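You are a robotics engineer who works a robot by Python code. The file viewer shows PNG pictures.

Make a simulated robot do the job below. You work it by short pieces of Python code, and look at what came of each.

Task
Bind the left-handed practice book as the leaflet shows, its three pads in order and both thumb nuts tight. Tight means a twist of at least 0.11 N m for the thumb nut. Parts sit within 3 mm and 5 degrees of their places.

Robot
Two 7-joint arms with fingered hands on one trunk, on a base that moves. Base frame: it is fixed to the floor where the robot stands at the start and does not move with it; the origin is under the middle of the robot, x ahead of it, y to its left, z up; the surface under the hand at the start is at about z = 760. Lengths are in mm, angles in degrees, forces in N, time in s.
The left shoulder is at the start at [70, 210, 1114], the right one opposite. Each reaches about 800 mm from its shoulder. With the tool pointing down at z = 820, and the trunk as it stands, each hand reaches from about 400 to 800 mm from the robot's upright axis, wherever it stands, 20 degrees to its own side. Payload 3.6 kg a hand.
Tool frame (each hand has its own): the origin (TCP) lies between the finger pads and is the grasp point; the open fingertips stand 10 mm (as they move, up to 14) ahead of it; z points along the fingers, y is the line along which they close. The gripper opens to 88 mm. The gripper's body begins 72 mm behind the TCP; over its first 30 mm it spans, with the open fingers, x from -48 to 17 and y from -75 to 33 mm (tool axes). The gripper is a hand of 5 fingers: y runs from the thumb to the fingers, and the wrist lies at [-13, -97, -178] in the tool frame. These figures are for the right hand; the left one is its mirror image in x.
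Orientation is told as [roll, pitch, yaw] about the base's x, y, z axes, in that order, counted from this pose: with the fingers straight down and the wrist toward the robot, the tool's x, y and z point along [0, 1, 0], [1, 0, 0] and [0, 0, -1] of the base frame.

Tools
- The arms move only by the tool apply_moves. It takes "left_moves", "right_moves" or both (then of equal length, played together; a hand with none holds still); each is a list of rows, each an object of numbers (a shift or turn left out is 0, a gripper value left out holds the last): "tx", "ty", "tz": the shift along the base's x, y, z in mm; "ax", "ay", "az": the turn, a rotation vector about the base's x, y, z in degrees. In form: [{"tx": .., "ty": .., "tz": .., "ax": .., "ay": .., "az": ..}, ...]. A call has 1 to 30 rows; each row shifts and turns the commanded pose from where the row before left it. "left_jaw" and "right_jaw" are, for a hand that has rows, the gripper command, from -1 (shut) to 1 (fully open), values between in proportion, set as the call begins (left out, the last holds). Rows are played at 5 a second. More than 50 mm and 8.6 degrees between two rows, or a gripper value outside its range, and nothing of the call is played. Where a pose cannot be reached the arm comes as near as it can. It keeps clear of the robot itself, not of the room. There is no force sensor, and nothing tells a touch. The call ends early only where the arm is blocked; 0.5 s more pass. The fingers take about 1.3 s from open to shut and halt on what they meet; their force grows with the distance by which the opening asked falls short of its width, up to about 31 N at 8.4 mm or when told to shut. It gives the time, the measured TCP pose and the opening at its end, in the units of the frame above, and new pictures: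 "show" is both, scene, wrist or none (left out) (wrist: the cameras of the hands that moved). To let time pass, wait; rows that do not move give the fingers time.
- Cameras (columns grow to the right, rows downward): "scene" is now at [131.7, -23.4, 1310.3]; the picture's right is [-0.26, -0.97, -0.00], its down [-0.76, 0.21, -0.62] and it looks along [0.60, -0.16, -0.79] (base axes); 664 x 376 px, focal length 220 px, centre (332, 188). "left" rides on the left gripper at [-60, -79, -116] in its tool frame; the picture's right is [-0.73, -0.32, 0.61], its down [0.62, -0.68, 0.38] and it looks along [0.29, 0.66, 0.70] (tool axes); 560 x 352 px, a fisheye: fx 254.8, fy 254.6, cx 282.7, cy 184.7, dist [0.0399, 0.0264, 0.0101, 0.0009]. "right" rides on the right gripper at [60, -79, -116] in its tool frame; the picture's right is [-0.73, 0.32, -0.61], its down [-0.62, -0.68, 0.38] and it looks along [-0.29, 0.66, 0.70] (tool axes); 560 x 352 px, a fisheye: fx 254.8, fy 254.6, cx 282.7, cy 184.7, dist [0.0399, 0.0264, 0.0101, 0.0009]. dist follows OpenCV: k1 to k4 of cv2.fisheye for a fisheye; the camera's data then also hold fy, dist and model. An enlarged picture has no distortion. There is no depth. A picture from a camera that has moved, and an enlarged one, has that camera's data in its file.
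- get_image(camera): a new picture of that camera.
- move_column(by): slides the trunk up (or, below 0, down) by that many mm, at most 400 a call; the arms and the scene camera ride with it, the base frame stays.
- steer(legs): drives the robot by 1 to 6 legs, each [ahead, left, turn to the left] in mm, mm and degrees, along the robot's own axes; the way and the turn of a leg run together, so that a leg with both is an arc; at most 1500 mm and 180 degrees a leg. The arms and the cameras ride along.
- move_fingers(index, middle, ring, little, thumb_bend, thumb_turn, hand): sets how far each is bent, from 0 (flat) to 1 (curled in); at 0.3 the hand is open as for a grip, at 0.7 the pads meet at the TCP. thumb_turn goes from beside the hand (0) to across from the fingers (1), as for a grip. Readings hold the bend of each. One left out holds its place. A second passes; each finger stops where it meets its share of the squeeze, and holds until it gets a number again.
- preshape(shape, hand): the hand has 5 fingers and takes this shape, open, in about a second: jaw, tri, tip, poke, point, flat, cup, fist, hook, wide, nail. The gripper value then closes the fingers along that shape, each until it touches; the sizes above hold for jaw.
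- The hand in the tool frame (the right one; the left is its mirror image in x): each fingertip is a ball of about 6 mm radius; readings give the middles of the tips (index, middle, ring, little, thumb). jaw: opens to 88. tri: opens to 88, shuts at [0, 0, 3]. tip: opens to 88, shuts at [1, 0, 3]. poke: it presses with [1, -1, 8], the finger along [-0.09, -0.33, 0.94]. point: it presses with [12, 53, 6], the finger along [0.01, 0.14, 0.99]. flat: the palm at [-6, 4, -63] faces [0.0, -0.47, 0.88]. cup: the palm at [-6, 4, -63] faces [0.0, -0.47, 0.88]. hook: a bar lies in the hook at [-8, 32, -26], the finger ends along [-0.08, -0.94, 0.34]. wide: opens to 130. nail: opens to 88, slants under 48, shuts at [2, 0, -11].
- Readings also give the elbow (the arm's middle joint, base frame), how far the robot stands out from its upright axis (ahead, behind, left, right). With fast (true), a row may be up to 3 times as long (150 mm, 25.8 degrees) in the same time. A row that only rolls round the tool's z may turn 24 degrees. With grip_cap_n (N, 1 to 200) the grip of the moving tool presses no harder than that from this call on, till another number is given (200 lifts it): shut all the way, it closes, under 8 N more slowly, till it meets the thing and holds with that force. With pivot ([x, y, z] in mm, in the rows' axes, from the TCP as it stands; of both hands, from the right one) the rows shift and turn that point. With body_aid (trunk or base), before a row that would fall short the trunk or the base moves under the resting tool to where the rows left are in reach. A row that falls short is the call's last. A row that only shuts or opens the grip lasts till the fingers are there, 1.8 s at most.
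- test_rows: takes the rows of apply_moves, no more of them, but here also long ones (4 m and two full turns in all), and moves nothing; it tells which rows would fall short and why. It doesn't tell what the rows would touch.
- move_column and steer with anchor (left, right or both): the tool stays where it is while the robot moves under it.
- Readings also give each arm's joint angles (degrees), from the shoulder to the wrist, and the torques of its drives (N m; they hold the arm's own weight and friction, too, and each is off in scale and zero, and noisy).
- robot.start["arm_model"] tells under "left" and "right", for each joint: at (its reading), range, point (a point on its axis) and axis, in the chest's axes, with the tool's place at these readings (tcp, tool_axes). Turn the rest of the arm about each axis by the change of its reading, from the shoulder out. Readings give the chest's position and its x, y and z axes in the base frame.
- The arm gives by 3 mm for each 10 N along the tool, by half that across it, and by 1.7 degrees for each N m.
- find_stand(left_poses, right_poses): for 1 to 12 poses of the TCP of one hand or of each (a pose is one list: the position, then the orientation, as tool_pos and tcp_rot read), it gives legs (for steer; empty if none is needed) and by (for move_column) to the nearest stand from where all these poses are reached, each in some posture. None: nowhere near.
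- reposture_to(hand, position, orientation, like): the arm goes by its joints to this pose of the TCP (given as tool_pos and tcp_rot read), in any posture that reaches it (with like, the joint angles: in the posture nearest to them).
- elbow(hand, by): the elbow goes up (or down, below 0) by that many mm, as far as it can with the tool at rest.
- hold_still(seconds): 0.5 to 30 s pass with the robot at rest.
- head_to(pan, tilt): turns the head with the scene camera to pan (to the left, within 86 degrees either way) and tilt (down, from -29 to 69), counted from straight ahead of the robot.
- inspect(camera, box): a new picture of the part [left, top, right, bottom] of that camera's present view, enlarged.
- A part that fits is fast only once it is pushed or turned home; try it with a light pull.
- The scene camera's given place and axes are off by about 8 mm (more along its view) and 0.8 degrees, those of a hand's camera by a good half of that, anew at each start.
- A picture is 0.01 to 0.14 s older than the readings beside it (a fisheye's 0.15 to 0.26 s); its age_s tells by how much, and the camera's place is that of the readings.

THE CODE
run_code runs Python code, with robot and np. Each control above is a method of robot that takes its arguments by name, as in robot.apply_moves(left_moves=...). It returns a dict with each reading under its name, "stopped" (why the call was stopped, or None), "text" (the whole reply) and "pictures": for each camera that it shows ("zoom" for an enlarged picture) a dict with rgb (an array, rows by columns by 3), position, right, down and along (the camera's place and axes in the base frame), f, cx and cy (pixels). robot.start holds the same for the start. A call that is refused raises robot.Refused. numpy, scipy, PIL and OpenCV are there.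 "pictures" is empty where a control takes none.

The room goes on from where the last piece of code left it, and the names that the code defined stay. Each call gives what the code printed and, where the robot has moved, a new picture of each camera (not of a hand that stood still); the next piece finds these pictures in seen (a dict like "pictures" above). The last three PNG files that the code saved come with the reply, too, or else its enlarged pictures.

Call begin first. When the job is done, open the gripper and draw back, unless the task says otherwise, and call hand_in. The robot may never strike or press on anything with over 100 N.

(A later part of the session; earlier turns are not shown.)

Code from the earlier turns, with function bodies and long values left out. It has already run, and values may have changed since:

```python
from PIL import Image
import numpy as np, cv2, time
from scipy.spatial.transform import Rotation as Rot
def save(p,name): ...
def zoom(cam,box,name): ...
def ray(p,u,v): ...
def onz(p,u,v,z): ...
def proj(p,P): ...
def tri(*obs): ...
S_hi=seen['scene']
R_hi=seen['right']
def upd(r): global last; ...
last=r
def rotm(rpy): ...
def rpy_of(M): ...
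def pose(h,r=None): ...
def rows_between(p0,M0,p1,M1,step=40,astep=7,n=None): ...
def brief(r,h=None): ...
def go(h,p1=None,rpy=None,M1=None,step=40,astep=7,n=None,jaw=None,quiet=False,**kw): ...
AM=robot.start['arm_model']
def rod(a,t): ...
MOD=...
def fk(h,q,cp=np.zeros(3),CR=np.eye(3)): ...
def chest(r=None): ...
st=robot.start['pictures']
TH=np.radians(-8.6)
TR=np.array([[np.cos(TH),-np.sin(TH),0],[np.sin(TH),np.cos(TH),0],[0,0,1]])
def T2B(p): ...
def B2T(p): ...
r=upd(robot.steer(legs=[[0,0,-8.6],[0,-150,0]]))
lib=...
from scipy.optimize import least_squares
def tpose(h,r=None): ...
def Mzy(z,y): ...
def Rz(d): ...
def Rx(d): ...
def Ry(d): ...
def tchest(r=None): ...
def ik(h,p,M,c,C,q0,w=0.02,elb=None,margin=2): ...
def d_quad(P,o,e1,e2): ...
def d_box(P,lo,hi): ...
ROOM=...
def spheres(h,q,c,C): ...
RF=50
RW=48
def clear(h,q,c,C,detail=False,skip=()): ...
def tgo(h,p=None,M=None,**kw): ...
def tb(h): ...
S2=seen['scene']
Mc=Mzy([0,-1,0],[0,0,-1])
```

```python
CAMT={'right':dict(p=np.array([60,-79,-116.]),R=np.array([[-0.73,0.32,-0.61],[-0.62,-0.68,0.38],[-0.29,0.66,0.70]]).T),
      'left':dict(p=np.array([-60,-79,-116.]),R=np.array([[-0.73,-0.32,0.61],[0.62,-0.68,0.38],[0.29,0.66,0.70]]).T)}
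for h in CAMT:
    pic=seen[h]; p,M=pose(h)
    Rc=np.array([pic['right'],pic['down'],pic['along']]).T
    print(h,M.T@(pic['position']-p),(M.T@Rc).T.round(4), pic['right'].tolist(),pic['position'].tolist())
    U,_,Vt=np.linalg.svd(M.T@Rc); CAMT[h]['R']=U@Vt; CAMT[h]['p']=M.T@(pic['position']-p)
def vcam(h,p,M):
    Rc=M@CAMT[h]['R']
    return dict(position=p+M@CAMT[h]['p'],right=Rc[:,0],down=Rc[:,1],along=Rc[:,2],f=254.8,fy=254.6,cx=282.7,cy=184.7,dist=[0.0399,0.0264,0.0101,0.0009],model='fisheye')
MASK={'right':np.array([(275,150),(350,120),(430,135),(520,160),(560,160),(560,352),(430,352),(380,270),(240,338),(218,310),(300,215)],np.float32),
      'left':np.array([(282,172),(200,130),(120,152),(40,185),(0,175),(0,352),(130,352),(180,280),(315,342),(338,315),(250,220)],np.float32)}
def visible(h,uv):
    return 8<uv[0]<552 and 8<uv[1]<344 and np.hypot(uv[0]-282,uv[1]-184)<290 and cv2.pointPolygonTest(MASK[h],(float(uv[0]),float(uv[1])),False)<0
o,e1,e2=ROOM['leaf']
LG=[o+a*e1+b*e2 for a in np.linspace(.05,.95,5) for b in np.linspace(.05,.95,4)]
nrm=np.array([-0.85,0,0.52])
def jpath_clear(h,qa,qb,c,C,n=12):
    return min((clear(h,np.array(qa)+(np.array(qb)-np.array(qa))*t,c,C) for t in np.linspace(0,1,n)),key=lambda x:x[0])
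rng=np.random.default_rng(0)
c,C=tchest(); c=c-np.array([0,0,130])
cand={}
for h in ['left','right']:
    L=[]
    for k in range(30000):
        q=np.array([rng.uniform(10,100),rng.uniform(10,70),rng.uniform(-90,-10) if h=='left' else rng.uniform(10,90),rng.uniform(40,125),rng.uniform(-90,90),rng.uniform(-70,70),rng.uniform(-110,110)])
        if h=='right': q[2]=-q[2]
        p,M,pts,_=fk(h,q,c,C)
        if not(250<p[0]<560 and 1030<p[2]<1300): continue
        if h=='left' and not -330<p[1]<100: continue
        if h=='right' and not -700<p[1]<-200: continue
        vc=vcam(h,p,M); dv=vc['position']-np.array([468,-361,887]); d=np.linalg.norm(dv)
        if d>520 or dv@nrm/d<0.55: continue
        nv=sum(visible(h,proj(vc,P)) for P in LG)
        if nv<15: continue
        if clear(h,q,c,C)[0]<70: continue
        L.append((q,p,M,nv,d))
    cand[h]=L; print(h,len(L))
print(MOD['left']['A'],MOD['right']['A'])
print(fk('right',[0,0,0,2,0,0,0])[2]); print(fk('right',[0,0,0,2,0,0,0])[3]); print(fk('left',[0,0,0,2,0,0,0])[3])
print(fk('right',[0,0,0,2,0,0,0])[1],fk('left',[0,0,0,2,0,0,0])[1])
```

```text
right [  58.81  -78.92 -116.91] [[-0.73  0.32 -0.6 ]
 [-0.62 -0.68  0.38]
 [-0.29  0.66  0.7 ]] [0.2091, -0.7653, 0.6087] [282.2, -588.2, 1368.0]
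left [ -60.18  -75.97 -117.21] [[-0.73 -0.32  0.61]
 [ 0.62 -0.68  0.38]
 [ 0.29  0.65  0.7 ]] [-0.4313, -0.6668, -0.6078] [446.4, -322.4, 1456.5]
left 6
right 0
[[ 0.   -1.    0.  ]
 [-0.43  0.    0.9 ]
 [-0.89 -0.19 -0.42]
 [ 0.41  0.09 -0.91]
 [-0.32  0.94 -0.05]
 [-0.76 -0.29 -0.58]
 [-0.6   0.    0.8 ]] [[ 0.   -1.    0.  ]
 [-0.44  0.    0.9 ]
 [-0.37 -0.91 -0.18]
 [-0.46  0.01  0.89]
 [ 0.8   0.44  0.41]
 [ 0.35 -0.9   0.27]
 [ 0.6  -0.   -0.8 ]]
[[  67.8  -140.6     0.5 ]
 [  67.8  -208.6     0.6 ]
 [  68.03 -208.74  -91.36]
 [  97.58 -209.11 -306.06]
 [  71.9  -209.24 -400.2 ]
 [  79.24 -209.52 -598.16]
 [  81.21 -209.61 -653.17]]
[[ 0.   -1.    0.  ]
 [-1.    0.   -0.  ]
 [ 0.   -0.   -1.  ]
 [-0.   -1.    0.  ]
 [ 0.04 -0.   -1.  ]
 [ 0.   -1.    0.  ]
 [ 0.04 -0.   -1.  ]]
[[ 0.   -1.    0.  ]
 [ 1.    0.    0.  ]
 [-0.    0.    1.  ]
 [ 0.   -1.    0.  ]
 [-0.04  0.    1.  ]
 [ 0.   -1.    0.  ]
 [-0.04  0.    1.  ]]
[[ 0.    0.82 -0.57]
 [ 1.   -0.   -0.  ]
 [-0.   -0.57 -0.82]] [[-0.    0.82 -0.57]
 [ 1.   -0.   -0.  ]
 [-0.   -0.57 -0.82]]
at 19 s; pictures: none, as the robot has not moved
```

```python
for h in CAMT:
    for pic,r in ((st[h],robot.start),):
        p,M=pose(h,r); print(h,M.T@(pic['position']-p))
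CAMT['left']['p']=np.array([-60,-79,-116.]);CAMT['right']['p']=np.array([60,-79,-116.])
def look_pose(h,campos,target,pix,roll):
    vc=vcam(h,np.zeros(3),np.eye(3)); _,dt=ray(vc,*pix)   # ray in tool frame
    d=np.array(target,float)-campos; d/=np.linalg.norm(d)
    M0=Mzy([0.5,0,-0.87],[1,0,0])
    a=M0@dt; ax=np.cross(a,d); ang=np.arctan2(np.linalg.norm(ax),a@d)
    M=Rot.from_rotvec(d*np.radians(roll)).as_matrix()@Rot.from_rotvec(ax/np.linalg.norm(ax)*ang).as_matrix()@M0
    return campos-M@CAMT[h]['p'],M
c,C=tchest(); c=c-np.array([0,0,100]); LC=np.array([468,-361,887.])
t0=time.time()
for h in ['left','right']:
    L=[]
    for k in range(220):
        cp=np.array([rng.uniform(180,420),rng.uniform(-400,0) if h=='left' else rng.uniform(-700,-300),rng.uniform(1080,1300)])
        pix=(rng.uniform(330,450),rng.uniform(80,240)) if h=='left' else (rng.uniform(110,230),rng.uniform(80,240))
        p,M=look_pose(h,cp,LC,pix,rng.uniform(-70,70))
        if p[0]>570 or p[2]<1030: continue
        vc=vcam(h,p,M); nv=sum(visible(h,proj(vc,P)) for P in LG)
        if nv<15: continue
        q,e=ik(h,p,M,c,C,[50,50,-50,100,0,0,0],margin=6)
        if e>1 or clear(h,q,c,C)[0]<70: continue
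        L.append((q,p,M,nv))
    cand[h]=L; print(h,len(L),time.time()-t0)
    for q,p,M,nv in L: print(q.round(),p.round(),M[:,2].round(2),M[:,1].round(2),nv)
```

```text
395. -558. 1095.] [-0.49  0.09 -0.87] [ 0.85 -0.14 -0.5 ] 16
[ 48.  90. -53.  83. -39.  71.  84.] [ 442. -612. 1091.] [ 0.26  0.15 -0.95] [0.26 0.94 0.22] 20
[ 54.  96. -50. 125. 100. -60.  -3.] [ 392. -489. 1112.] [-0.11 -0.01 -0.99] [ 0.84  0.54 -0.1 ] 17
[ 49.  81. -67.  73. -13.  69.  84.] [ 465. -562. 1049.] [ 0.18  0.56 -0.81] [0.45 0.68 0.57] 17
[ 51.  94. -47. 138.  72. -60.   0.] [ 405. -472. 1111.] [ 0.18 -0.34 -0.92] [ 0.74  0.66 -0.09] 18
[ 47. 104. -54. 135.  70. -37.  19.] [ 413. -495. 1101.] [ 0.19 -0.08 -0.98] [0.9  0.41 0.14] 18
[ 24. 112. -62. 105.   8.  41.  60.] [ 376. -596. 1052.] [ 0.31  0.21 -0.93] [0.62 0.7  0.36] 19
[ 21. 112. -50.  90.  -3.  56.  70.] [ 391. -652. 1109.] [ 0.29  0.16 -0.94] [0.54 0.79 0.3 ] 20
[ 106.   47. -108.  116.   66.  -75.   11.] [ 515. -360. 1096.] [ 0.15 -0.62 -0.77] [ 0.65  0.65 -0.4 ] 16
[ 75. 114. -89. 122. 124. -38.   4.] [ 351. -531. 1082.] [-0.01  0.6  -0.8 ] [ 1.   -0.07 -0.06] 15
[ 46.  74. -41. 102. 102. -73. -20.] [ 458. -477. 1066.] [-0.22  0.08 -0.97] [ 0.7  0.7 -0.1] 19
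[ 38.  87. -46.  69. 135. -67. -38.] [ 439. -678. 1059.] [-0.11  0.43 -0.89] [0.97 0.25 0.  ] 20
[ 27. 106. -58.  87.   0.  61.  75.] [ 383. -631. 1078.] [ 0.23  0.37 -0.9 ] [0.6  0.67 0.43] 20
[ 49. 110. -63. 134.  86. -24.  12.] [ 390. -491. 1089.] [ 0.16  0.12 -0.98] [0.92 0.34 0.19] 17
[ 129.   63. -122.  110.  100.  -75.  -21.] [ 466. -459. 1153.] [-0.05 -0.5  -0.87] [ 0.48  0.75 -0.46] 19
[ 65. 105. -70. 117. 113. -47. -47.] [ 393. -571. 1090.] [ 0.14 -0.1  -0.98] [0.68 0.73 0.02] 18
[ 40. 119. -72. 120.  16.  40.  37.] [ 366. -540. 1109.] [ 0.57  0.21 -0.79] [0.36 0.81 0.47] 19
[ 18. 108. -59.  86.  15.  49. 110.] [ 390. -666. 1064.] [ 0.15  0.62 -0.77] [ 0.98 -0.01  0.19] 20
[ 82. 109. -75. 112. 137. -64. -43.] [ 356. -545. 1173.] [ 0.02  0.31 -0.95] [0.73 0.64 0.23] 18
[ 63. 100. -64.  98. 121. -62. -33.] [ 404. -626. 1113.] [-0.09  0.13 -0.99] [ 0.89  0.46 -0.02] 19
[ 76.  63. -80. 120.  56. -75. -11.] [ 503. -426. 1053.] [ 0.24 -0.59 -0.77] [ 0.55  0.74 -0.39] 16
[  8. 114. -48.  90.  -3.  52.  85.] [ 364. -666. 1060.] [ 0.03  0.17 -0.98] [0.77 0.62 0.13] 19
[ -0. 102.   5. 117. 102. -56. -57.] [ 456. -531. 1151.] [ 0.37 -0.38 -0.85] [ 0.31  0.91 -0.27] 20
[ 57.  67. -58. 113.  67. -65. -28.] [ 515. -449. 1042.] [ 0.27 -0.41 -0.87] [ 0.47  0.85 -0.24] 15
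[ 84.  73. -63. 124.  92. -75.  -9.] [ 446. -396. 1185.] [ 0.16 -0.2  -0.97] [ 0.55  0.83 -0.08] 19
[ 75. 107. -79. 115. 126. -43. -22.] [ 399. -549. 1121.] [ 0.07  0.34 -0.94] [0.93 0.32 0.19] 17
[ 75. 129. -87. 120. 121. -58.  -4.] [ 240. -604. 1078.] [-0.21  0.46 -0.86] [ 0.96 -0.06 -0.27] 19
[ 79. 139. -82. 134. 122. -48.  40.] [ 265. -556. 1148.] [ 0.2   0.72 -0.66] [ 0.79 -0.53 -0.33] 19
[ 87.  80. -82.  82. 113. -75. -59.] [ 480. -616. 1100.] [-0.02 -0.13 -0.99] [ 0.54  0.83 -0.12] 19
[ 51.  95. -60. 106. 116. -54. -12.] [ 411. -548. 1057.] [-0.22  0.27 -0.94] [ 0.93  0.35 -0.12] 18
[ 87.  57. -93. 108.  77. -75. -10.] [ 491. -406. 1034.] [-0.06 -0.5  -0.86] [ 0.5   0.74 -0.46] 15
[-29. 141.  32. 117. 104. -74.  33.] [ 425. -432. 1180.] [-0.4  -0.5  -0.77] [ 0.86  0.08 -0.5 ] 15
[ 27. 116. -53.  90.   2.  70.  76.] [ 359. -632. 1160.] [ 0.23  0.36 -0.9 ] [0.52 0.74 0.43] 19
[ 85. 138. -88. 137. 116. -41.   1.] [ 276. -552. 1125.] [ 0.16  0.41 -0.9 ] [ 0.98 -0.12  0.12] 18
[ 42.  88. -50. 101. 114. -45. -67.] [ 483. -558. 1049.] [ 0.31 -0.1  -0.95] [0.48 0.87 0.06] 18
[-10.  99.   7. 112. 110. -53. -65.] [ 453. -527. 1100.] [ 0.31 -0.25 -0.92] [ 0.27  0.95 -0.17] 20
[-20.  95.   7.  72. 147. -71.  -8.] [ 427. -638. 1103.] [-0.21  0.76 -0.62] [ 0.95  0.01 -0.31] 18
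[ 64. 118. -67. 135. 102. -34.  34.] [ 364. -504. 1143.] [ 0.11  0.45 -0.89] [ 0.99 -0.15  0.05] 16
[ 44.  88. -57. 128.  53. -40.   9.] [ 465. -475. 1042.] [ 0.3  -0.23 -0.93] [0.77 0.63 0.09] 16
[-12. 115.   9. 126. 106. -50.  46.] [ 402. -428. 1124.] [-0.31  0.28 -0.91] [ 0.95 -0.   -0.32] 15
[ 74.  52. -73. 107.  75. -75. -15.] [ 513. -351. 1049.] [ 0.05 -0.35 -0.93] [ 0.45  0.84 -0.29] 16
[103. 125. -76. 124. 123. -58. -64.] [ 333. -600. 1240.] [ 0.58 -0.14 -0.8 ] [0.56 0.79 0.26] 20
[ 37. 117. -70.  99.  16.  47.  54.] [ 378. -662. 1113.] [ 0.5   0.15 -0.85] [0.62 0.63 0.47] 20
[ 65. 100. -81.  92. 146. -54. -18.] [ 402. -602. 1076.] [-0.1   0.69 -0.72] [ 0.99  0.04 -0.1 ] 17
[ 63. 100. -74. 124. 122. -38. -66.] [ 398. -473. 1070.] [ 0.29  0.06 -0.96] [0.39 0.91 0.17] 17
[ -6. 112. -23.  91.   3.  45.  82.] [ 463. -600. 1114.] [ 0.25  0.23 -0.94] [0.67 0.67 0.33] 20
[ -6.  96.   5.  84. 123. -74. -33.] [ 421. -640. 1118.] [-0.25  0.16 -0.96] [ 0.86  0.48 -0.14] 18
[ 82. 123. -89. 108. 122. -56.  -8.] [ 288. -661. 1088.] [-0.05  0.45 -0.89] [ 0.98 -0.14 -0.13] 20
[ 17.  96. -31.  86. 140. -75.  17.] [ 379. -580. 1089.] [-0.37  0.82 -0.44] [ 0.76 -0.   -0.65] 18
[ 61.  81. -64.  79. -42.  62.  66.] [ 521. -586. 1081.] [ 0.54  0.1  -0.84] [0.05 0.99 0.16] 19
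[ 66. 101. -75.  91. 129. -67. -60.] [ 363. -661. 1070.] [-0.11  0.08 -0.99] [ 0.75  0.67 -0.03] 18
[ 75. 102. -92.  84. 155. -58. -30.] [ 386. -648. 1082.] [-0.    0.71 -0.7 ] [1.   0.01 0.01] 19
[ 49.  94. -63. 103. 130. -54.  -3.] [ 400. -520. 1055.] [-0.31  0.57 -0.76] [ 0.95  0.21 -0.23] 15
[ 57.  83. -66.  70. -40.  59. 106.] [ 490. -658. 1047.] [ 0.16  0.19 -0.97] [0.73 0.64 0.25] 19
[ 118.   57. -111.  138.   59.  -75.   17.] [ 454. -356. 1144.] [ 0.38 -0.57 -0.73] [ 0.62  0.74 -0.26] 20
[ 23. 114. -63. 103.   7.  53.  69.] [ 343. -582. 1062.] [ 0.16  0.37 -0.92] [0.63 0.68 0.38] 16
[ 57.  75. -50.  98. 108. -75.  -3.] [ 463. -481. 1103.] [-0.33  0.27 -0.9 ] [ 0.85  0.49 -0.17] 17
[ 65. 113. -72. 136. 104. -31. -14.] [ 365. -480. 1110.] [ 0.17  0.12 -0.98] [0.83 0.52 0.21] 18
[ 40.  92. -59. 126.  80. -19. -30.] [ 450. -443. 1037.] [ 0.46 -0.03 -0.89] [0.48 0.85 0.22] 15
[ -4. 112. -21.  96. 147. -75.  13.] [ 335. -557. 1109.] [-0.58  0.67 -0.46] [ 0.65  0.04 -0.76] 17
[-51. 110.  21.  67. 139. -68. -22.] [ 422. -661. 1032.] [-0.51  0.33 -0.79] [ 0.86  0.16 -0.49] 17
[ 19. 116. -44.  98. -10.  63.  66.] [ 367. -601. 1126.] [ 0.24  0.16 -0.96] [0.26 0.94 0.22] 18
[  96.  124. -104.  116.  135.  -54.  -25.] [ 301. -566. 1091.] [ 0.03  0.61 -0.79] [0.98 0.12 0.13] 16
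[-31. 100.  14.  80. 151. -69. -26.] [ 423. -583. 1091.] [-0.36  0.58 -0.73] [ 0.92  0.34 -0.18] 16
[ 55. 123. -70. 135. 100. -43.  28.] [ 291. -540. 1076.] [-0.19  0.31 -0.93] [ 0.96 -0.15 -0.24] 18
[ 25. 130. -57. 103.   7.  55.  73.] [ 340. -640. 1170.] [ 0.25  0.15 -0.96] [0.67 0.69 0.28] 20
[ 44.  92. -56. 135.  65. -50.  26.] [ 394. -455. 1034.] [-0.02 -0.08 -1.  ] [ 0.91  0.41 -0.05] 15
[ 30. 132. -60. 128.   8.  40.  51.] [ 323. -525. 1133.] [ 0.38  0.11 -0.92] [0.4  0.87 0.28] 17
[ 84. 140. -85. 137. 126. -53.  15.] [ 244. -523. 1142.] [ 0.03  0.65 -0.76] [ 0.96 -0.23 -0.16] 17
[ 26. 110. -56. 131.   9.  15.  31.] [ 395. -451. 1071.] [ 0.6  0.1 -0.8] [0.23 0.93 0.29] 15
[ 14. 121. -59. 132.  57.  11.  99.] [ 348. -491. 1048.] [ 0.14  0.75 -0.65] [ 0.9  -0.36 -0.22] 16
[ 62. 105. -81.  90. 137. -68.  10.] [ 325. -633. 1061.] [-0.25  0.79 -0.56] [ 0.8  -0.15 -0.58] 20
[ 49.  99. -58. 118.  97. -55.  44.] [ 390. -532. 1058.] [-0.23  0.45 -0.86] [ 0.9  -0.25 -0.37] 18
[-14. 114.   6. 111. 114. -69.  52.] [ 388. -510. 1112.] [-0.48  0.4  -0.78] [ 0.7  -0.35 -0.62] 19
[ 12. 112. -45. 119. -11.  29.  42.] [ 390. -517. 1039.] [ 0.51  0.02 -0.86] [0.09 0.99 0.08] 17
[  98.  121. -111.  107.  129.  -42.   -3.] [ 334. -634. 1048.] [ 0.2   0.67 -0.71] [ 0.94 -0.33 -0.05] 19
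[  99.  115. -103.   93.  136.  -57.  -33.] [ 344. -685. 1093.] [ 0.15  0.5  -0.85] [0.98 0.01 0.18] 20
[  83.  119. -101.  102.  137.  -62.   -4.] [ 269. -623. 1053.] [-0.13  0.77 -0.62] [ 0.92 -0.13 -0.36] 19
[ 44.  75. -47. 104.  88. -54. -17.] [ 502. -489. 1031.] [ 0.02 -0.01 -1.  ] [0.79 0.62 0.01] 17
[-13. 101.   6.  92. 122. -74.   4.] [ 402. -586. 1110.] [-0.48  0.36 -0.8 ] [ 0.88  0.13 -0.47] 19
[  7. 140. -35. 131.   9.  32.  67.] [ 345. -477. 1127.] [ 0.16 -0.01 -0.99] [0.43 0.9  0.06] 16
at 19 s; pictures: none, as the robot has not moved
```

```python
r=upd(robot.move_column(by=-100))
def rep(h,p,M,q=None,quiet=False):
    a=dict(hand=h,position=[float(x) for x in TR@np.array(p,float)],orientation=[float(x) for x in rpy_of(TR@M)])
    if q is not None: a['like']=[float(x) for x in q]
    r=upd(robot.reposture_to(**a))
    if not quiet: tb(h)
    return r
def bbox(pic,PtsT,pad=6):
    uv=np.array([proj(pic,T2B(P)) for P in PtsT]); H,W=pic['rgb'].shape[:2]
    return [int(max(0,uv[:,0].min()-pad)),int(max(0,uv[:,1].min()-pad)),int(min(W,uv[:,0].max()+pad)),int(min(H,uv[:,1].max()+pad))]
def grab(cam):
    r=robot.get_image(camera=cam); return r['pictures'][cam]
def zoomq(cam,box): return robot.inspect(camera=cam,box=[int(x) for x in box])['pictures']['zoom']
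CAL=[]
LQ=[o+a*e1+b*e2 for a in np.linspace(0,1,5) for b in np.linspace(0,1,5)]
def calview(cam):
    pic=grab(cam); z=zoomq(cam,bbox(pic,LQ)); CAL.append(dict(cam=cam,pic=pic,z=z,r={k:v for k,v in last.items() if k!='pictures'}))
def pickseq(h,n):
    c,C=tchest(); q=np.array(last[h+'_joint angles']); seq=[];Ms=[]
    for i in range(n):
        best=None
        for (qq,p,M,nv) in cand[h]:
            dq=np.abs(qq-q).max()
            div=min([np.degrees(Rot.from_matrix(M@m.T).magnitude()) for m in Ms]+[40])
            sc=div+1.5*nv-0.25*dq
            if (best is None or sc>best[0]) and jpath_clear(h,q,qq,c,C)[0]>50: best=(sc,qq,p,M)
        seq.append(best[1:]);Ms.append(best[3]);q=best[1]
    return seq
seq=pickseq('right',7)
for q,p,M in seq:
    try:
        rep('right',p,M,q); calview('right')
    except robot.Refused as e: print('refused',e)
print(len(cand['left']))
save(CAL[0]['z'],'a.png');save(CAL[3]['z'],'b.png')
```

```text
right T [ 402.8  -586.97 1110.  ] z [-0.48  0.36 -0.8 ] y [ 0.88  0.13 -0.47] w 87.8 q [-10.1, 101.1, 4.7, 93.0, 122.0, -74.6, 4.9] elb [ 106. -661. 1322.] chest [   2. -152. 1266.] (179, 'leaf', 'hand')
right T [ 377.65 -579.85 1088.3 ] z [-0.37  0.82 -0.43] y [ 0.76  0.   -0.65] w 87.8 q [18.2, 96.5, -34.0, 87.3, 141.1, -74.1, 17.0] elb [  86. -668. 1298.] chest [   2. -154. 1272.] (125, 'chair', 'hand')
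right T [ 458.6  -475.77 1065.7 ] z [-0.23  0.08 -0.97] y [ 0.7   0.7  -0.11] w 87.8 q [44.8, 73.9, -40.7, 102.4, 101.9, -72.6, -19.6] elb [ 155. -651. 1214.] chest [   3. -152. 1273.] (111, 'leaf', 'hand')
right T [ 454.88 -530.75 1152.1 ] z [ 0.37 -0.38 -0.85] y [ 0.31  0.91 -0.27] w 87.8 q [0.1, 100.7, 5.6, 117.4, 101.6, -57.2, -56.6] elb [  98. -661. 1331.] chest [   2. -153. 1270.] (209, 'leaf', 'hand')
right T [ 437.45 -488.38 1171.  ] z [-0.31 -0.5  -0.81] y [ 0.72  0.42 -0.55] w 87.8 q [-23.6, 133.8, 20.8, 112.3, 110.6, -64.4, -1.2] elb [ 181. -578. 1461.] chest [   4. -152. 1272.] (214, 'leaf', 'hand')
right T [ 388.29 -509.77 1111.9 ] z [-0.48  0.4  -0.78] y [ 0.7  -0.35 -0.62] w 87.8 q [-13.5, 115.2, 3.8, 112.0, 114.9, -67.0, 52.4] elb [ 126. -640. 1395.] chest [   4. -152. 1272.] (185, 'leaf', 'hand')
right T [ 413.18 -493.77 1101.  ] z [ 0.2  -0.09 -0.98] y [0.9  0.41 0.14] w 87.8 q [45.7, 104.9, -53.0, 135.6, 68.8, -36.1, 20.5] elb [  42. -665. 1319.] chest [   3. -152. 1269.] (193, 'leaf', 'hand')
64
at 34 s; pictures: scene, right, left, a.png, b.png
```

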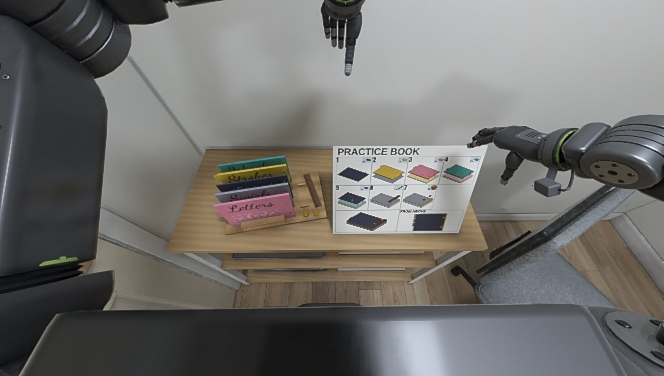

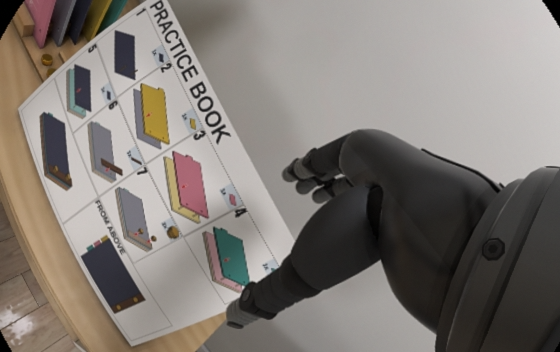

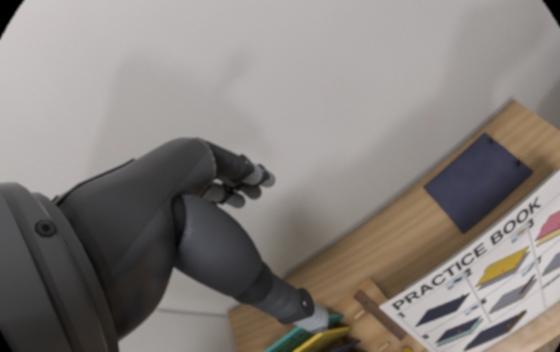

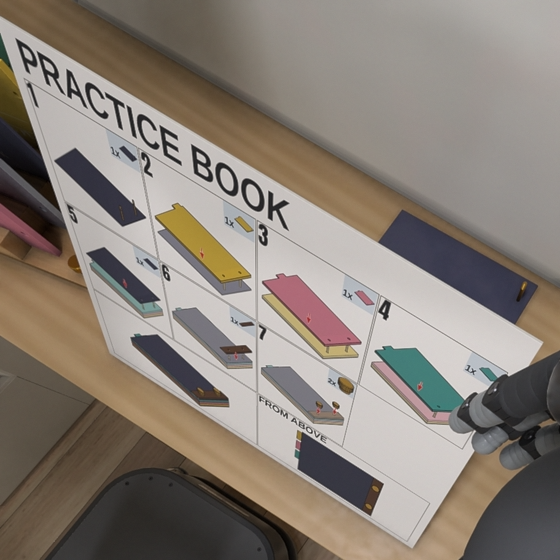

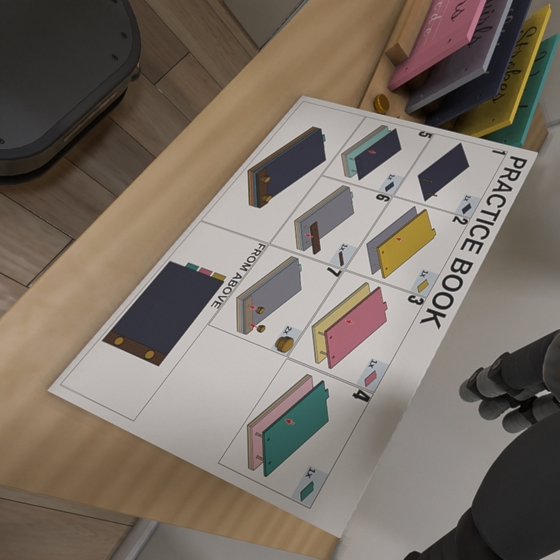

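```python
tgo('right',[400,-680,1180],Mzy([0.3,0,-0.95],[1,0.3,0]))
calview('scene')
calview('left')
seq=pickseq('left',7)
for q,p,M in seq:
    try:
        rep('left',p,M,q); calview('left')
    except robot.Refused as e: print('refused',e)
save(CAL[7]['z'],'a.png');save(CAL[10]['z'],'b.png')
```

```text
right T [ 398.77 -681.33 1179.8 ] z [ 0.3   0.01 -0.95] y [0.91 0.3  0.29] w 87.8 q [65.3, 115.6, -66.0, 105.3, 127.8, -40.1, -41.0] elb [ -28. -649. 1324.] chest [   3. -153. 1269.] (218, 'chair', 'hand')
left T [ 419.01 -328.34 1181.6 ] z [ 0.22  0.46 -0.86] y [ 0.76 -0.64 -0.14] w 87.7 q [124.9, -15.8, -102.4, 88.2, 85.6, -77.7, 53.2] elb [ 310.  -53. 1430.] chest [   2. -153. 1271.] (248, 'handle', 'upper')
left T [ 378.89 -204.85 1139.7 ] z [-0.4  -0.32 -0.86] y [ 0.91 -0.04 -0.41] w 87.7 q [105.4, 25.3, -94.2, 120.2, 88.0, -70.2, 105.0] elb [ 349.  161. 1346.] chest [   3. -152. 1271.] (150, 'lwall', 'elbow')
left T [ 421.27 -208.85 1152.4 ] z [ 0.22 -0.21 -0.95] y [ 0.94 -0.23  0.27] w 87.8 q [118.1, 19.3, -108.6, 132.2, 47.6, -71.1, 116.1] elb [ 338.  132. 1405.] chest [   3. -152. 1272.] (179, 'lwall', 'elbow')
left T [ 329.69 -194.49 1125.4 ] z [-0.23 -0.66 -0.71] y [ 0.61  0.48 -0.64] w 87.8 q [106.2, 27.0, -95.7, 133.5, 86.8, -71.1, 160.9] elb [ 347.  171. 1342.] chest [   2. -153. 1270.] (142, 'lwall', 'elbow')
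left T [ 357.75 -213.5  1146.2 ] z [-0.15 -0.27 -0.95] y [ 0.8   0.53 -0.28] w 87.8 q [132.3, 4.9, -110.0, 118.6, 103.0, -70.4, 142.9] elb [ 305.   56. 1474.] chest [   3. -152. 1272.] (248, 'handle', 'upper')
left T [ 269.6  -274.67 1164.7 ] z [-0.2   0.23 -0.95] y [ 0.97 -0.12 -0.23] w 87.8 q [137.0, -11.6, -98.1, 111.4, 109.1, -76.6, 104.8] elb [ 275.  -32. 1486.] chest [   3. -152. 1271.] (248, 'handle', 'upper')
left T [ 320.54 -244.32 1175.9 ] z [ 0.22 -0.1  -0.97] y [ 0.48 -0.85  0.2 ] w 87.8 q [97.8, 19.3, -81.3, 138.6, 56.7, -74.9, 63.3] elb [ 366.  129. 1315.] chest [   2. -153. 1272.] (181, 'lwall', 'elbow')
at 47 s; pictures: scene, right, left, a.png, b.png
```

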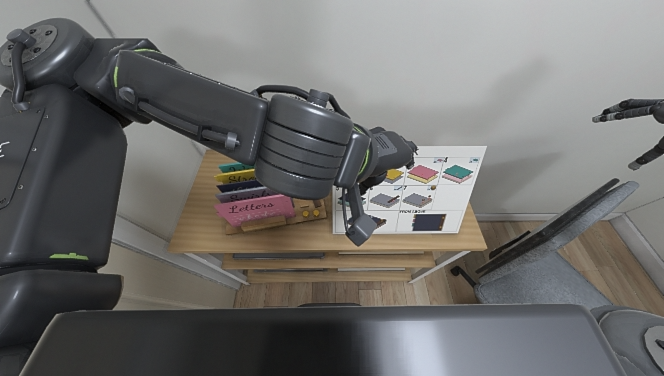

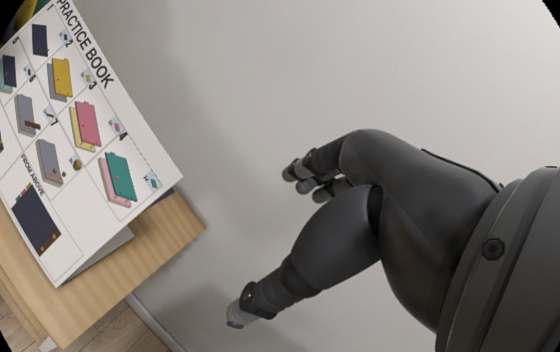

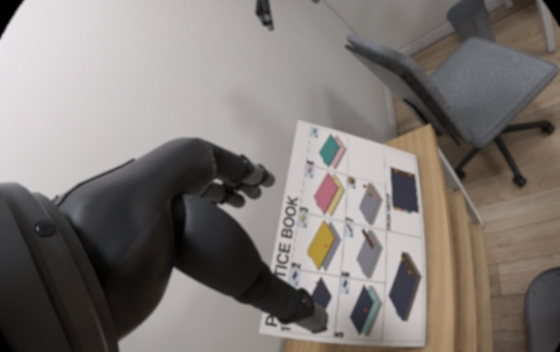

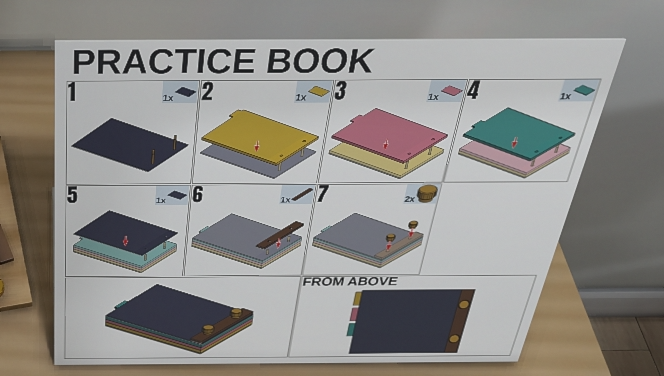

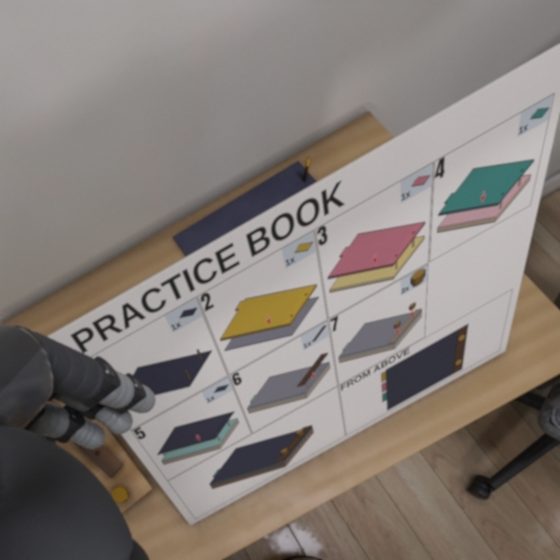

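```python
def camR(p): 
    R=np.array([p['right'],p['down'],p['along']],float).T; U,_,Vt=np.linalg.svd(R); return U@Vt
def projn(p,P):
    c=(np.asarray(P,float)-np.array(p['position']))@camR(p)
    if p.get('dist') is not None and np.any(np.array(p.get('dist'))):
        rr=np.hypot(c[...,0],c[...,1])+1e-9; th=np.arctan2(rr,c[...,2]); k=p['dist']
        td=th*(1+k[0]*th**2+k[1]*th**4+k[2]*th**6+k[3]*th**8)
        return np.stack([p['cx']+p['f']*td*c[...,0]/rr,p['cy']+p.get('fy',p['f'])*td*c[...,1]/rr],-1)
    return np.stack([p['cx']+p['f']*c[...,0]/c[...,2],p['cy']+p.get('fy',p['f'])*c[...,1]/c[...,2]],-1)
def rect(p,O,ex,ey,W,H,s):
    gx,gy=np.meshgrid(np.arange(W)/s,np.arange(H)/s)
    P=O+gx[...,None]*ex+gy[...,None]*ey
    uv=projn(p,P).astype(np.float32)
    return cv2.remap(p['rgb'],uv[...,0],uv[...,1],cv2.INTER_CUBIC),uv
O=T2B([555,-135,1030]); ex=T2B([0,-1,0]); ey=T2B([-157,0,-255]); ey/=np.linalg.norm(ey); sc=1.5
ims=[rect(cv['z'],O,ex,ey,690,500,sc) for cv in CAL]
def prep(im):
    g=cv2.GaussianBlur(cv2.cvtColor(im,cv2.COLOR_RGB2GRAY).astype(np.float32),(0,0),1.2); g=np.log(g+15); g=g-cv2.GaussianBlur(g,(0,0),10); return g
ref=prep(ims[7][0])
msk=np.zeros(ref.shape,np.uint8); msk[45:455,50:640]=255
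F=cv2.goodFeaturesToTrack(ref,70,0.03,22,mask=msk,blockSize=9)[:,0].round().astype(int)
OBS=[]
for i,(im,uv) in enumerate(ims):
    g=prep(im); src=[];dst=[];ids=[]
    for j,(x,y) in enumerate(F):
        t=ref[y-14:y+15,x-14:x+15]; x0=max(0,x-45);y0=max(0,y-45)
        w=g[y0:y+46,x0:x+46]; m=cv2.matchTemplate(w,t,cv2.TM_CCOEFF_NORMED); _,mv,_,(a,b)=cv2.minMaxLoc(m)
        if mv<0.8 or a in(0,m.shape[1]-1) or b in (0,m.shape[0]-1): continue
        da=0.5*(m[b,a-1]-m[b,a+1])/(m[b,a-1]-2*m[b,a]+m[b,a+1]); db=0.5*(m[b-1,a]-m[b+1,a])/(m[b-1,a]-2*m[b,a]+m[b+1,a])
        src.append((x,y));dst.append((x0+a+14+da,y0+b+14+db));ids.append(j)
    src=np.array(src,float);dst=np.array(dst)
    Hh,inl=cv2.findHomography(src,dst,cv2.RANSAC,1.0); inl=inl[:,0]>0
    Pw=O+dst[inl,0:1]/sc*ex+dst[inl,1:2]/sc*ey
    d=Pw-CAL[i]['z']['position']; d/=np.linalg.norm(d,axis=1)[:,None]
    OBS.append((np.array(ids)[inl],d@camR(CAL[i]['pic'])))   # unit rays in the camera's own frame
    cv=CAL[i]; ss=''
    if cv['cam']!='scene':
        p,M=pose(cv['cam'],cv['r']); ss=(M.T@(cv['pic']['position']-p), Rot.from_matrix(CAMT[cv['cam']]['R'].T@M.T@camR(cv['pic'])).as_rotvec(degrees=True))
    print(i,cv['cam'],inl.sum(),ss)
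```

```text
0 right 40 (array([  59.45,  -79.87, -116.02]), array([0.03, 0.14, 0.01]))
1 right 38 (array([  60.72,  -78.27, -117.64]), array([0.04, 0.26, 0.05]))
2 right 52 (array([  59.9 ,  -80.14, -115.87]), array([-0.01,  0.23, -0.08]))
3 right 70 (array([  60.02,  -79.41, -114.72]), array([-0.08,  0.23,  0.01]))
4 right 40 (array([  60.19,  -77.7 , -115.19]), array([-0.04,  0.17, -0.04]))
5 right 51 (array([  59.25,  -78.72, -116.73]), array([-0.06,  0.1 , -0.14]))
6 right 68 (array([  58.69,  -78.66, -116.13]), array([-0.05,  0.16, -0.24]))
7 scene 70 
8 left 24 (array([ -60.28,  -75.96, -117.21]), array([-0.05,  0.04,  0.07]))
9 left 65 (array([ -59.16,  -78.34, -116.35]), array([ 0.25, -0.07,  0.16]))
10 left 51 (array([ -57.26,  -79.63, -116.17]), array([0.28, 0.03, 0.03]))
11 left 46 (array([ -58.59,  -78.18, -117.17]), array([ 0.27, -0.12, -0.07]))
12 left 21 (array([ -59.94,  -78.37, -116.06]), array([ 0.21, -0.12,  0.06]))
13 left 50 (array([ -61.44,  -77.71, -116.55]), array([ 0.11, -0.1 ,  0.17]))
14 left 59 (array([ -59.41,  -78.73, -117.86]), array([0.2 , 0.09, 0.19]))
15 left 61 (array([ -58.41,  -78.74, -118.51]), array([ 0.3 , -0.  , -0.06]))
at 47 s; pictures: none, as the robot has not moved
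```

```python
def basepose(cv,mode):
    pp=np.array(cv['pic']['position'],float);Rp=camR(cv['pic'])
    if cv['cam']=='scene' or mode=='pic': return pp,Rp
    h=cv['cam']
    if mode=='fk': p,M,_,_=fk(h,cv['r'][h+'_joint angles'],*chest(cv['r']))
    else: p,M=pose(h,cv['r'])
    pt=p+M@CAMT[h]['p'];Rt=M@CAMT[h]['R']
    if mode=='avg': 
        return (pp+pt)/2, Rot.from_matrix([Rp,Rt]).mean().as_matrix()
    return pt,Rt
cams=['left','right','scene']
def BA(mode,sig_p=0.7,sig_r=0.07):
    n=len(CAL);nf=len(F);BP=[basepose(cv,mode) for cv in CAL]
    F0=np.c_[F/sc]
    def unpack(x): return x[:18].reshape(3,6),x[18:21],x[21:21+6*n].reshape(n,6),x[21+6*n:].reshape(nf,2)
    nn=np.cross(ex,ey)
    def f(x):
        D,pl,E,Fx=unpack(x); Fq=F0+Fx
        P=O+Fq[:,:1]*ex+Fq[:,1:]*ey+(pl[0]+pl[1]*(Fq[:,:1]-230)/200+pl[2]*(Fq[:,1:]-165)/150)*nn
        res=[]
        for i,cv in enumerate(CAL):
            d=D[cams.index(cv['cam'])]+E[i]; p,R=BP[i]
            p=p+R@d[:3];R=R@Rot.from_rotvec(d[3:],degrees=True).as_matrix()
            ids,rays=OBS[i]; q=(P[ids]-p)@R; q/=np.linalg.norm(q,axis=1)[:,None]
            res.append(((q-rays)/0.0008).ravel())
        res.append((E[:,:3]/sig_p).ravel());res.append((E[:,3:]/sig_r).ravel())
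        res.append((D[:,:3]/np.array([[3],[3],[6]])).ravel());res.append((D[:,3:]/0.5).ravel());res.append(Fx.ravel()/50)
        return np.concatenate(res)
    s=least_squares(f,np.zeros(21+6*n+2*nf),loss='soft_l1',f_scale=2,max_nfev=15)
    D,pl,E,Fx=unpack(s.x)
    print(mode,'cost',round(s.cost,1),'Erms',E[:,:3].std().round(2),E[:,3:].std().round(3));print(D)
    return D,pl,E,Fx
res={m:BA(m) for m in ['pic','tool','avg','fk']}
```

```text
pic cost 486.9 Erms 2.69 0.416
[[ 1.01  1.63  5.07 -0.31  0.08 -0.51]
 [-2.23 -3.57  8.56 -0.09  0.51  0.17]
 [-2.44  2.25 -8.93  0.09  0.37  0.35]]
tool cost 1308.0 Erms 1.4 0.609
[[ 1.35 -0.09  3.54 -0.82 -0.29 -0.68]
 [-1.26 -2.97  9.58  0.18  0.05 -0.05]
 [-0.7  -0.08 -1.95 -0.4   0.25  0.04]]
avg cost 2375.4 Erms 0.81 0.649
[[ 1.94 -0.15  3.64 -0.9  -0.2  -0.77]
 [-2.03 -2.68  9.05  0.17  0.13  0.07]
 [-0.25 -0.02 -0.67 -0.35  0.2  -0.  ]]
fk cost 8550.9 Erms 0.44 0.602
[[ 2.15 -0.36  3.6  -0.31 -0.29 -0.64]
 [-1.58 -1.57  4.93 -0.01  0.83  0.54]
 [-0.09 -0.01 -0.21 -0.19  0.11  0.01]]
at 47 s; pictures: none, as the robot has not moved
```

```python
def BA(mode,sig_p=1.0,sig_r=0.1,verbose=False):
    n=len(CAL);nf=len(F);BP=[basepose(cv,mode) for cv in CAL]
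    F0=np.c_[F/sc]
    def unpack(x): return x[:18].reshape(3,6),x[18:21],x[21:21+6*n].reshape(n,6),x[21+6*n:].reshape(nf,2)
    nn=np.cross(ex,ey)
    def f(x):
        D,pl,E,Fx=unpack(x); Fq=F0+Fx
        P=O+Fq[:,:1]*ex+Fq[:,1:]*ey+(pl[0]+pl[1]*(Fq[:,:1]-230)/200+pl[2]*(Fq[:,1:]-165)/150)*nn
        res=[]
        for i,cv in enumerate(CAL):
            d=D[cams.index(cv['cam'])]+E[i]; p,R=BP[i]
            p=p+R@d[:3];R=R@Rot.from_rotvec(d[3:],degrees=True).as_matrix()
            ids,rays=OBS[i]; q=(P[ids]-p)@R; q/=np.linalg.norm(q,axis=1)[:,None]
            res.append(((q-rays)/0.0008).ravel())
        res.append((E[:,:3]/sig_p).ravel());res.append((E[:,3:]/sig_r).ravel())
        res.append((D[:,:3]/np.array([[3],[3],[6]])).ravel());res.append((D[:,3:]/0.5).ravel());res.append(Fx.ravel()/50)
        return np.concatenate(res)
    x=np.zeros(21+6*n+2*nf)
    for it in range(4):
        r0=f(x);J=np.array([(f(x+1e-4*e)-r0)/1e-4 for e in np.eye(len(x))]).T
        x=x-np.linalg.lstsq(J,r0,rcond=None)[0]
    r0=f(x);D,pl,E,Fx=unpack(x); no=sum(3*len(o[0]) for o in OBS)
    print(mode,'cost',round(r0@r0,1),'img',round(r0[:no]@r0[:no],1),'Erms',E[:,:3].std().round(2),E[:,3:].std().round(3));print(D)
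    if verbose: print(E); print(np.sqrt(np.diag(np.linalg.inv(J.T@J)))[:18].reshape(3,6))
    return D,pl,E,Fx
res={m:BA(m,verbose=(m=='pic')) for m in ['pic','tool','avg','fk']}
```

```text
pic cost 667.5 img 321.4 Erms 1.15 0.234
[[  3.22  -3.56  -1.59  -0.02   0.18  -0.47]
 [  2.43   0.17   0.94  -0.17   0.54   0.2 ]
 [  3.07   0.82 -13.04   0.23   0.68   0.33]]
[[ 0.62 -0.48  0.07  0.01 -0.01 -0.08]
 [ 0.69  0.4   0.61 -0.09 -0.06 -0.1 ]
 [-0.7  -0.17 -0.17  0.04 -0.02 -0.05]
 [ 0.32 -0.67  0.17  0.07 -0.03 -0.04]
 [-0.94  0.4  -0.18  0.08  0.11 -0.01]
 [ 0.29  0.16  0.94 -0.04  0.26  0.  ]
 [-0.01  0.37 -1.33 -0.1  -0.23  0.28]
 [ 0.09  0.02 -0.36  0.01  0.03  0.01]
 [ 0.18  0.67  0.42 -0.11 -0.09 -0.12]
 [-0.11 -0.77  0.33 -0.01  0.03 -0.24]
 [ 0.5  -0.27  1.62  0.22 -0.1   0.18]
 [-0.33  0.96  0.37 -0.3   0.17 -0.06]
 [ 3.53 -2.81 -3.91  0.61 -0.24  1.06]
 [-3.14  1.89  0.51 -0.26  0.2  -0.2 ]
 [ 0.19 -0.23  1.17 -0.17 -0.13 -0.5 ]
 [-0.46  0.15 -0.69  0.02  0.17 -0.16]]
[[0.72 0.55 0.95 0.06 0.06 0.08]
 [0.6  0.54 0.94 0.06 0.06 0.08]
 [1.61 1.65 1.92 0.15 0.14 0.13]]
tool cost 658.2 img 328.3 Erms 1.2 0.225
[[  2.6   -3.43  -1.03   0.17   0.07  -0.47]
 [  1.6   -0.24   1.78  -0.13   0.75   0.07]
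 [  4.03   1.75 -11.19   0.29   0.62   0.26]]
avg cost 652.3 img 323.1 Erms 1.13 0.228
[[  2.91  -3.49  -1.31   0.07   0.13  -0.47]
 [  2.01  -0.03   1.36  -0.15   0.65   0.13]
 [  3.55   1.29 -12.12   0.26   0.65   0.3 ]]
fk cost 681.8 img 322.7 Erms 1.25 0.235
[[  3.08  -4.15  -0.88   0.16   0.11  -0.37]
 [  2.4   -0.51   1.97  -0.16   0.73   0.16]
 [  1.34   2.56 -12.43   0.36   0.75   0.29]]
at 47 s; pictures: none, as the robot has not moved
```

```python
CAL_all=list(CAL);OBS_all=list(OBS)
CAL=[c for i,c in enumerate(CAL_all) if i!=12];OBS=[c for i,c in enumerate(OBS_all) if i!=12]
res={m:BA(m,verbose=(m=='avg')) for m in ['pic','tool','avg']}
DC=dict(zip(cams,res['avg'][0]))
```

```text
pic cost 315.2 img 199.4 Erms 0.59 0.134
[[  1.58  -3.8   -0.36  -0.06   0.27  -0.54]
 [  2.89  -0.44   1.24  -0.21   0.54   0.31]
 [  2.49  -0.61 -12.62   0.24   0.72   0.43]]
tool cost 302.5 img 202.1 Erms 0.69 0.116
[[  0.92  -3.68   0.13   0.12   0.16  -0.54]
 [  2.06  -0.84   2.08  -0.17   0.75   0.18]
 [  3.51   0.3  -10.73   0.31   0.66   0.37]]
avg cost 298.5 img 199.1 Erms 0.55 0.122
[[  1.25  -3.74  -0.11   0.03   0.22  -0.54]
 [  2.47  -0.64   1.66  -0.19   0.64   0.25]
 [  3.    -0.15 -11.68   0.28   0.69   0.4 ]]
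[[ 0.05 -0.5  -0.26  0.05 -0.04 -0.04]
 [-0.09 -0.39  0.37 -0.01 -0.06 -0.07]
 [-0.44  0.16 -0.43  0.05  0.03 -0.06]
 [ 0.63  0.01  0.92 -0.   -0.   -0.01]
 [-0.57  0.12  0.21  0.08  0.11  0.02]
 [ 0.07  0.12  0.16 -0.04  0.18 -0.02]
 [ 0.62  0.41 -0.8  -0.13 -0.2   0.19]
 [ 0.08 -0.   -0.32  0.01  0.03  0.02]
 [ 0.79 -0.41  0.17 -0.05 -0.06 -0.02]
 [ 0.61 -0.29  0.34  0.08 -0.04 -0.03]
 [ 0.79 -0.18  0.73  0.31 -0.13  0.34]
 [-0.15  0.56  0.26 -0.19  0.12  0.03]
 [-1.36  0.25 -0.37 -0.16  0.14  0.01]
 [ 0.47 -0.87  0.38 -0.09 -0.17 -0.3 ]
 [-1.    0.53 -1.52  0.11  0.15 -0.06]]
[[0.74 0.6  0.98 0.07 0.06 0.08]
 [0.61 0.56 0.96 0.06 0.06 0.08]
 [1.63 1.66 1.93 0.15 0.14 0.13]]
at 47 s; pictures: none, as the robot has not moved
```

```python
lib2='''
_corr={}
def fixpic(pic,cam,W,pos):
    R=TR.T@W@camR(pic); q=dict(pic); q.update(position=TR.T@pos,right=R[:,0],down=R[:,1],along=R[:,2],cam=cam); return q
def shot(cam):
    pic=grab(cam); p,R=basepose(dict(cam=cam,pic=pic,r=last),'avg'); d=DC[cam]
    pos=p+R@d[:3]; R2=R@Rot.from_rotvec(d[3:],degrees=True).as_matrix(); W=R2@camR(pic).T
    _corr[cam]=(W,pos,last['time']); q=fixpic(pic,cam,W,pos); q['tool']={h:tpose(h) for h in ('left','right')}; _corr[cam+'_pic']=q; return q
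def zbox(cam,box,name=None):
    if cam not in _corr or _corr[cam][2]!=last['time']: shot(cam)
    W,pos,_=_corr[cam]; z=fixpic(zoomq(cam,box),cam,W,pos); z['tool']={h:tpose(h) for h in ('left','right')}
    if name: save(z,name)
    return z
def zat(cam,P,half,name=None):
    if cam not in _corr or _corr[cam][2]!=last['time']: shot(cam)
    pic=_corr[cam+'_pic']; uv=projn(pic,np.array(P,float)); H,W=pic['rgb'].shape[:2]
    hp=max(8,half*pic['f']/np.linalg.norm(np.array(P)-pic['position']))
    hx=hp*(1.0 if cam!='scene' else 1.5)
    box=[max(0,uv[0]-hx),max(0,uv[1]-hp),min(W,uv[0]+hx),min(H,uv[1]+hp)]
    return zbox(cam,[round(b) for b in box],name)
def draw(pic,pts=(),lines=(),name=None,k=1,col=(255,0,0)):
    im=cv2.resize(pic['rgb'],None,fx=k,fy=k,interpolation=cv2.INTER_CUBIC).copy()
    def px(P): u=(projn(pic,np.array(P,float))+0.5)*k-0.5; return tuple(int(round(x*16)) for x in np.clip(u,-5000,5000))
    for P in pts: cv2.circle(im,px(P),2*16,col,-1,cv2.LINE_AA,4)
    for L in lines:
        for a,b in zip(L[:-1],L[1:]): cv2.line(im,px(a),px(b),(0,255,0),1,cv2.LINE_AA,4)
    if name: Image.fromarray(im).save(name)
    return im
def side(ims,name):
    ims=[i['rgb'] if isinstance(i,dict) else i for i in ims]; H=max(i.shape[0] for i in ims)
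    Image.fromarray(np.hstack([np.pad(i,((0,H-i.shape[0]),(0,4),(0,0))) for i in ims])).save(name)
def plan(h,p,M,q0s=None,**kw):
    c,C=tchest(); out=[]
    for q0 in (q0s or [last[h+'_joint angles']]):
        q,e=ik(h,np.array(p,float),M,c,C,q0,**kw); 
        out.append((q,e,clear(h,q,c,C),jpath_clear(h,last[h+'_joint angles'],q,c,C)))
        print(q.round(),'err',round(e,1),'elb',fk(h,q,c,C)[2][3].round(),out[-1][2],'path',out[-1][3])
    return out[0][0] if q0s is None else [o[0] for o in out]
'''
exec(lib2)
print(robot.steer.__doc__)
r=upd(robot.steer(legs=[[60,0,0]])); tb('left');tb('right')
pR,MR=look_pose('right',np.array([580,-600,1150.]),[672,-530,780],(170,230),0)
for roll in (-40,-20,0,20,40):
    pR,MR=look_pose('right',np.array([580,-590,1170.]),[672,-530,780],(150,230),roll); print(roll,pR,MR[:,2],MR[:,1]); plan('right',pR,MR)
```

```text
None
left T [ 378.98 -241.54 1178.2 ] z [ 0.22 -0.1  -0.97] y [ 0.48 -0.85  0.2 ] w 87.8 q [97.9, 19.4, -81.3, 138.7, 56.9, -75.0, 63.3] elb [ 429.  134. 1318.] chest [  59. -152. 1272.] (179, 'lwall', 'elbow')
right T [ 457.62 -679.91 1179.9 ] z [ 0.3   0.   -0.95] y [0.91 0.3  0.29] w 87.8 q [65.4, 115.7, -66.7, 105.5, 127.8, -39.5, -41.3] elb [  35. -648. 1330.] chest [  59. -152. 1272.] (218, 'chair', 'hand')
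-40 [ 680.92 -586.27 1055.55] [ 0.02 -0.06 -1.  ] [ 0.73  0.68 -0.02]
[ 81.  54. -79.  48. 111. -65. -57.] err 0.0 elb [ 329. -592. 1245.] (49, 'wall', 'hand') path (49, 'wall', 'hand')
-20 [ 672.1  -609.64 1049.88] [-0.04  0.03 -1.  ] [ 0.91  0.41 -0.02]
[ 80.  58. -80.  53. 107. -58. -36.] err 0.0 elb [ 309. -608. 1244.] (61, 'wall', 'hand') path (61, 'wall', 'hand')
0 [ 655.82 -628.25 1043.17] [-0.06  0.12 -0.99] [ 0.99  0.09 -0.05]
[ 78.  64. -81.  61.  99. -54. -10.] err 0.0 elb [ 284. -625. 1244.] (82, 'wall', 'hand') path (82, 'wall', 'hand')
20 [ 634.06 -639.86 1036.25] [-0.06  0.22 -0.97] [ 0.96 -0.24 -0.11]
[ 75.  69. -79.  70.  89. -53.  17.] err 0.0 elb [ 257. -638. 1243.] (106, 'chair', 'hand') path (106, 'chair', 'hand')
40 [ 609.44 -643.07 1029.95] [-0.02  0.31 -0.95] [ 0.83 -0.53 -0.19]
[ 71.  74. -76.  78.  78. -56.  45.] err 0.0 elb [ 234. -648. 1242.] (97, 'leaf', 'hand') path (97, 'leaf', 'hand')
at 49 s; pictures: scene, right, left
```

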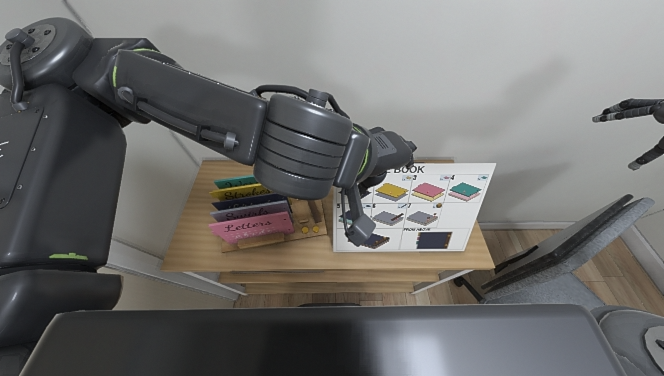

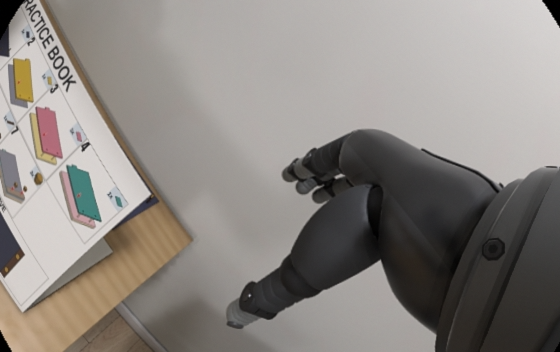

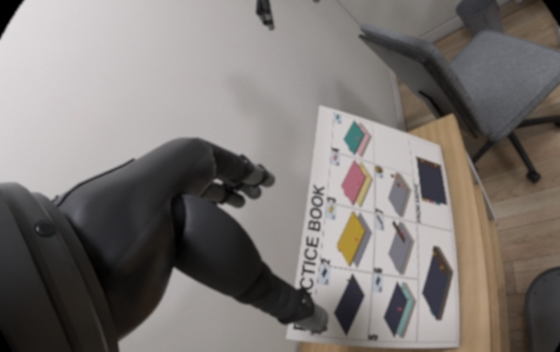

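```python
_sp=spheres
def spheres(h,q,c,C):
    out=_sp(h,q,c,C); p,M,_,_=fk(h,q,c,C); sg=1 if h=='right' else -1
    w=min(last[h+'_grip_width'],88)/2
    for a,rr in (((0,w+6,-2),12),((-30*sg,w+6,-8),14),((0,-w-6,-2),12),((-15*sg,max(w-10,8),-45),28),((0,-w-5,-45),16)):
        out.append(('hand' if rr>20 else 'fing',p+M@np.array(a,float),rr))
    return out
pR,MR=look_pose('right',np.array([580,-590,1170.]),[672,-530,780],(150,230),20)
tgo('right',pR,MR)
A1=shot('right'); zA=zat('right',[672,-440,765],135,'a.png'); zA2=zat('right',[672,-530,775],60,'b.png')
```

```text
right T [ 636.1  -638.96 1034.9 ] z [-0.06  0.23 -0.97] y [ 0.96 -0.24 -0.12] w 87.8 q [54.6, 66.4, -47.8, 71.4, 77.2, -62.1, 17.2] elb [ 255. -633. 1206.] chest [  64. -152. 1273.] (62, 'leaf', 'fing')
at 51 s; pictures: scene, right, a.png, b.png
```

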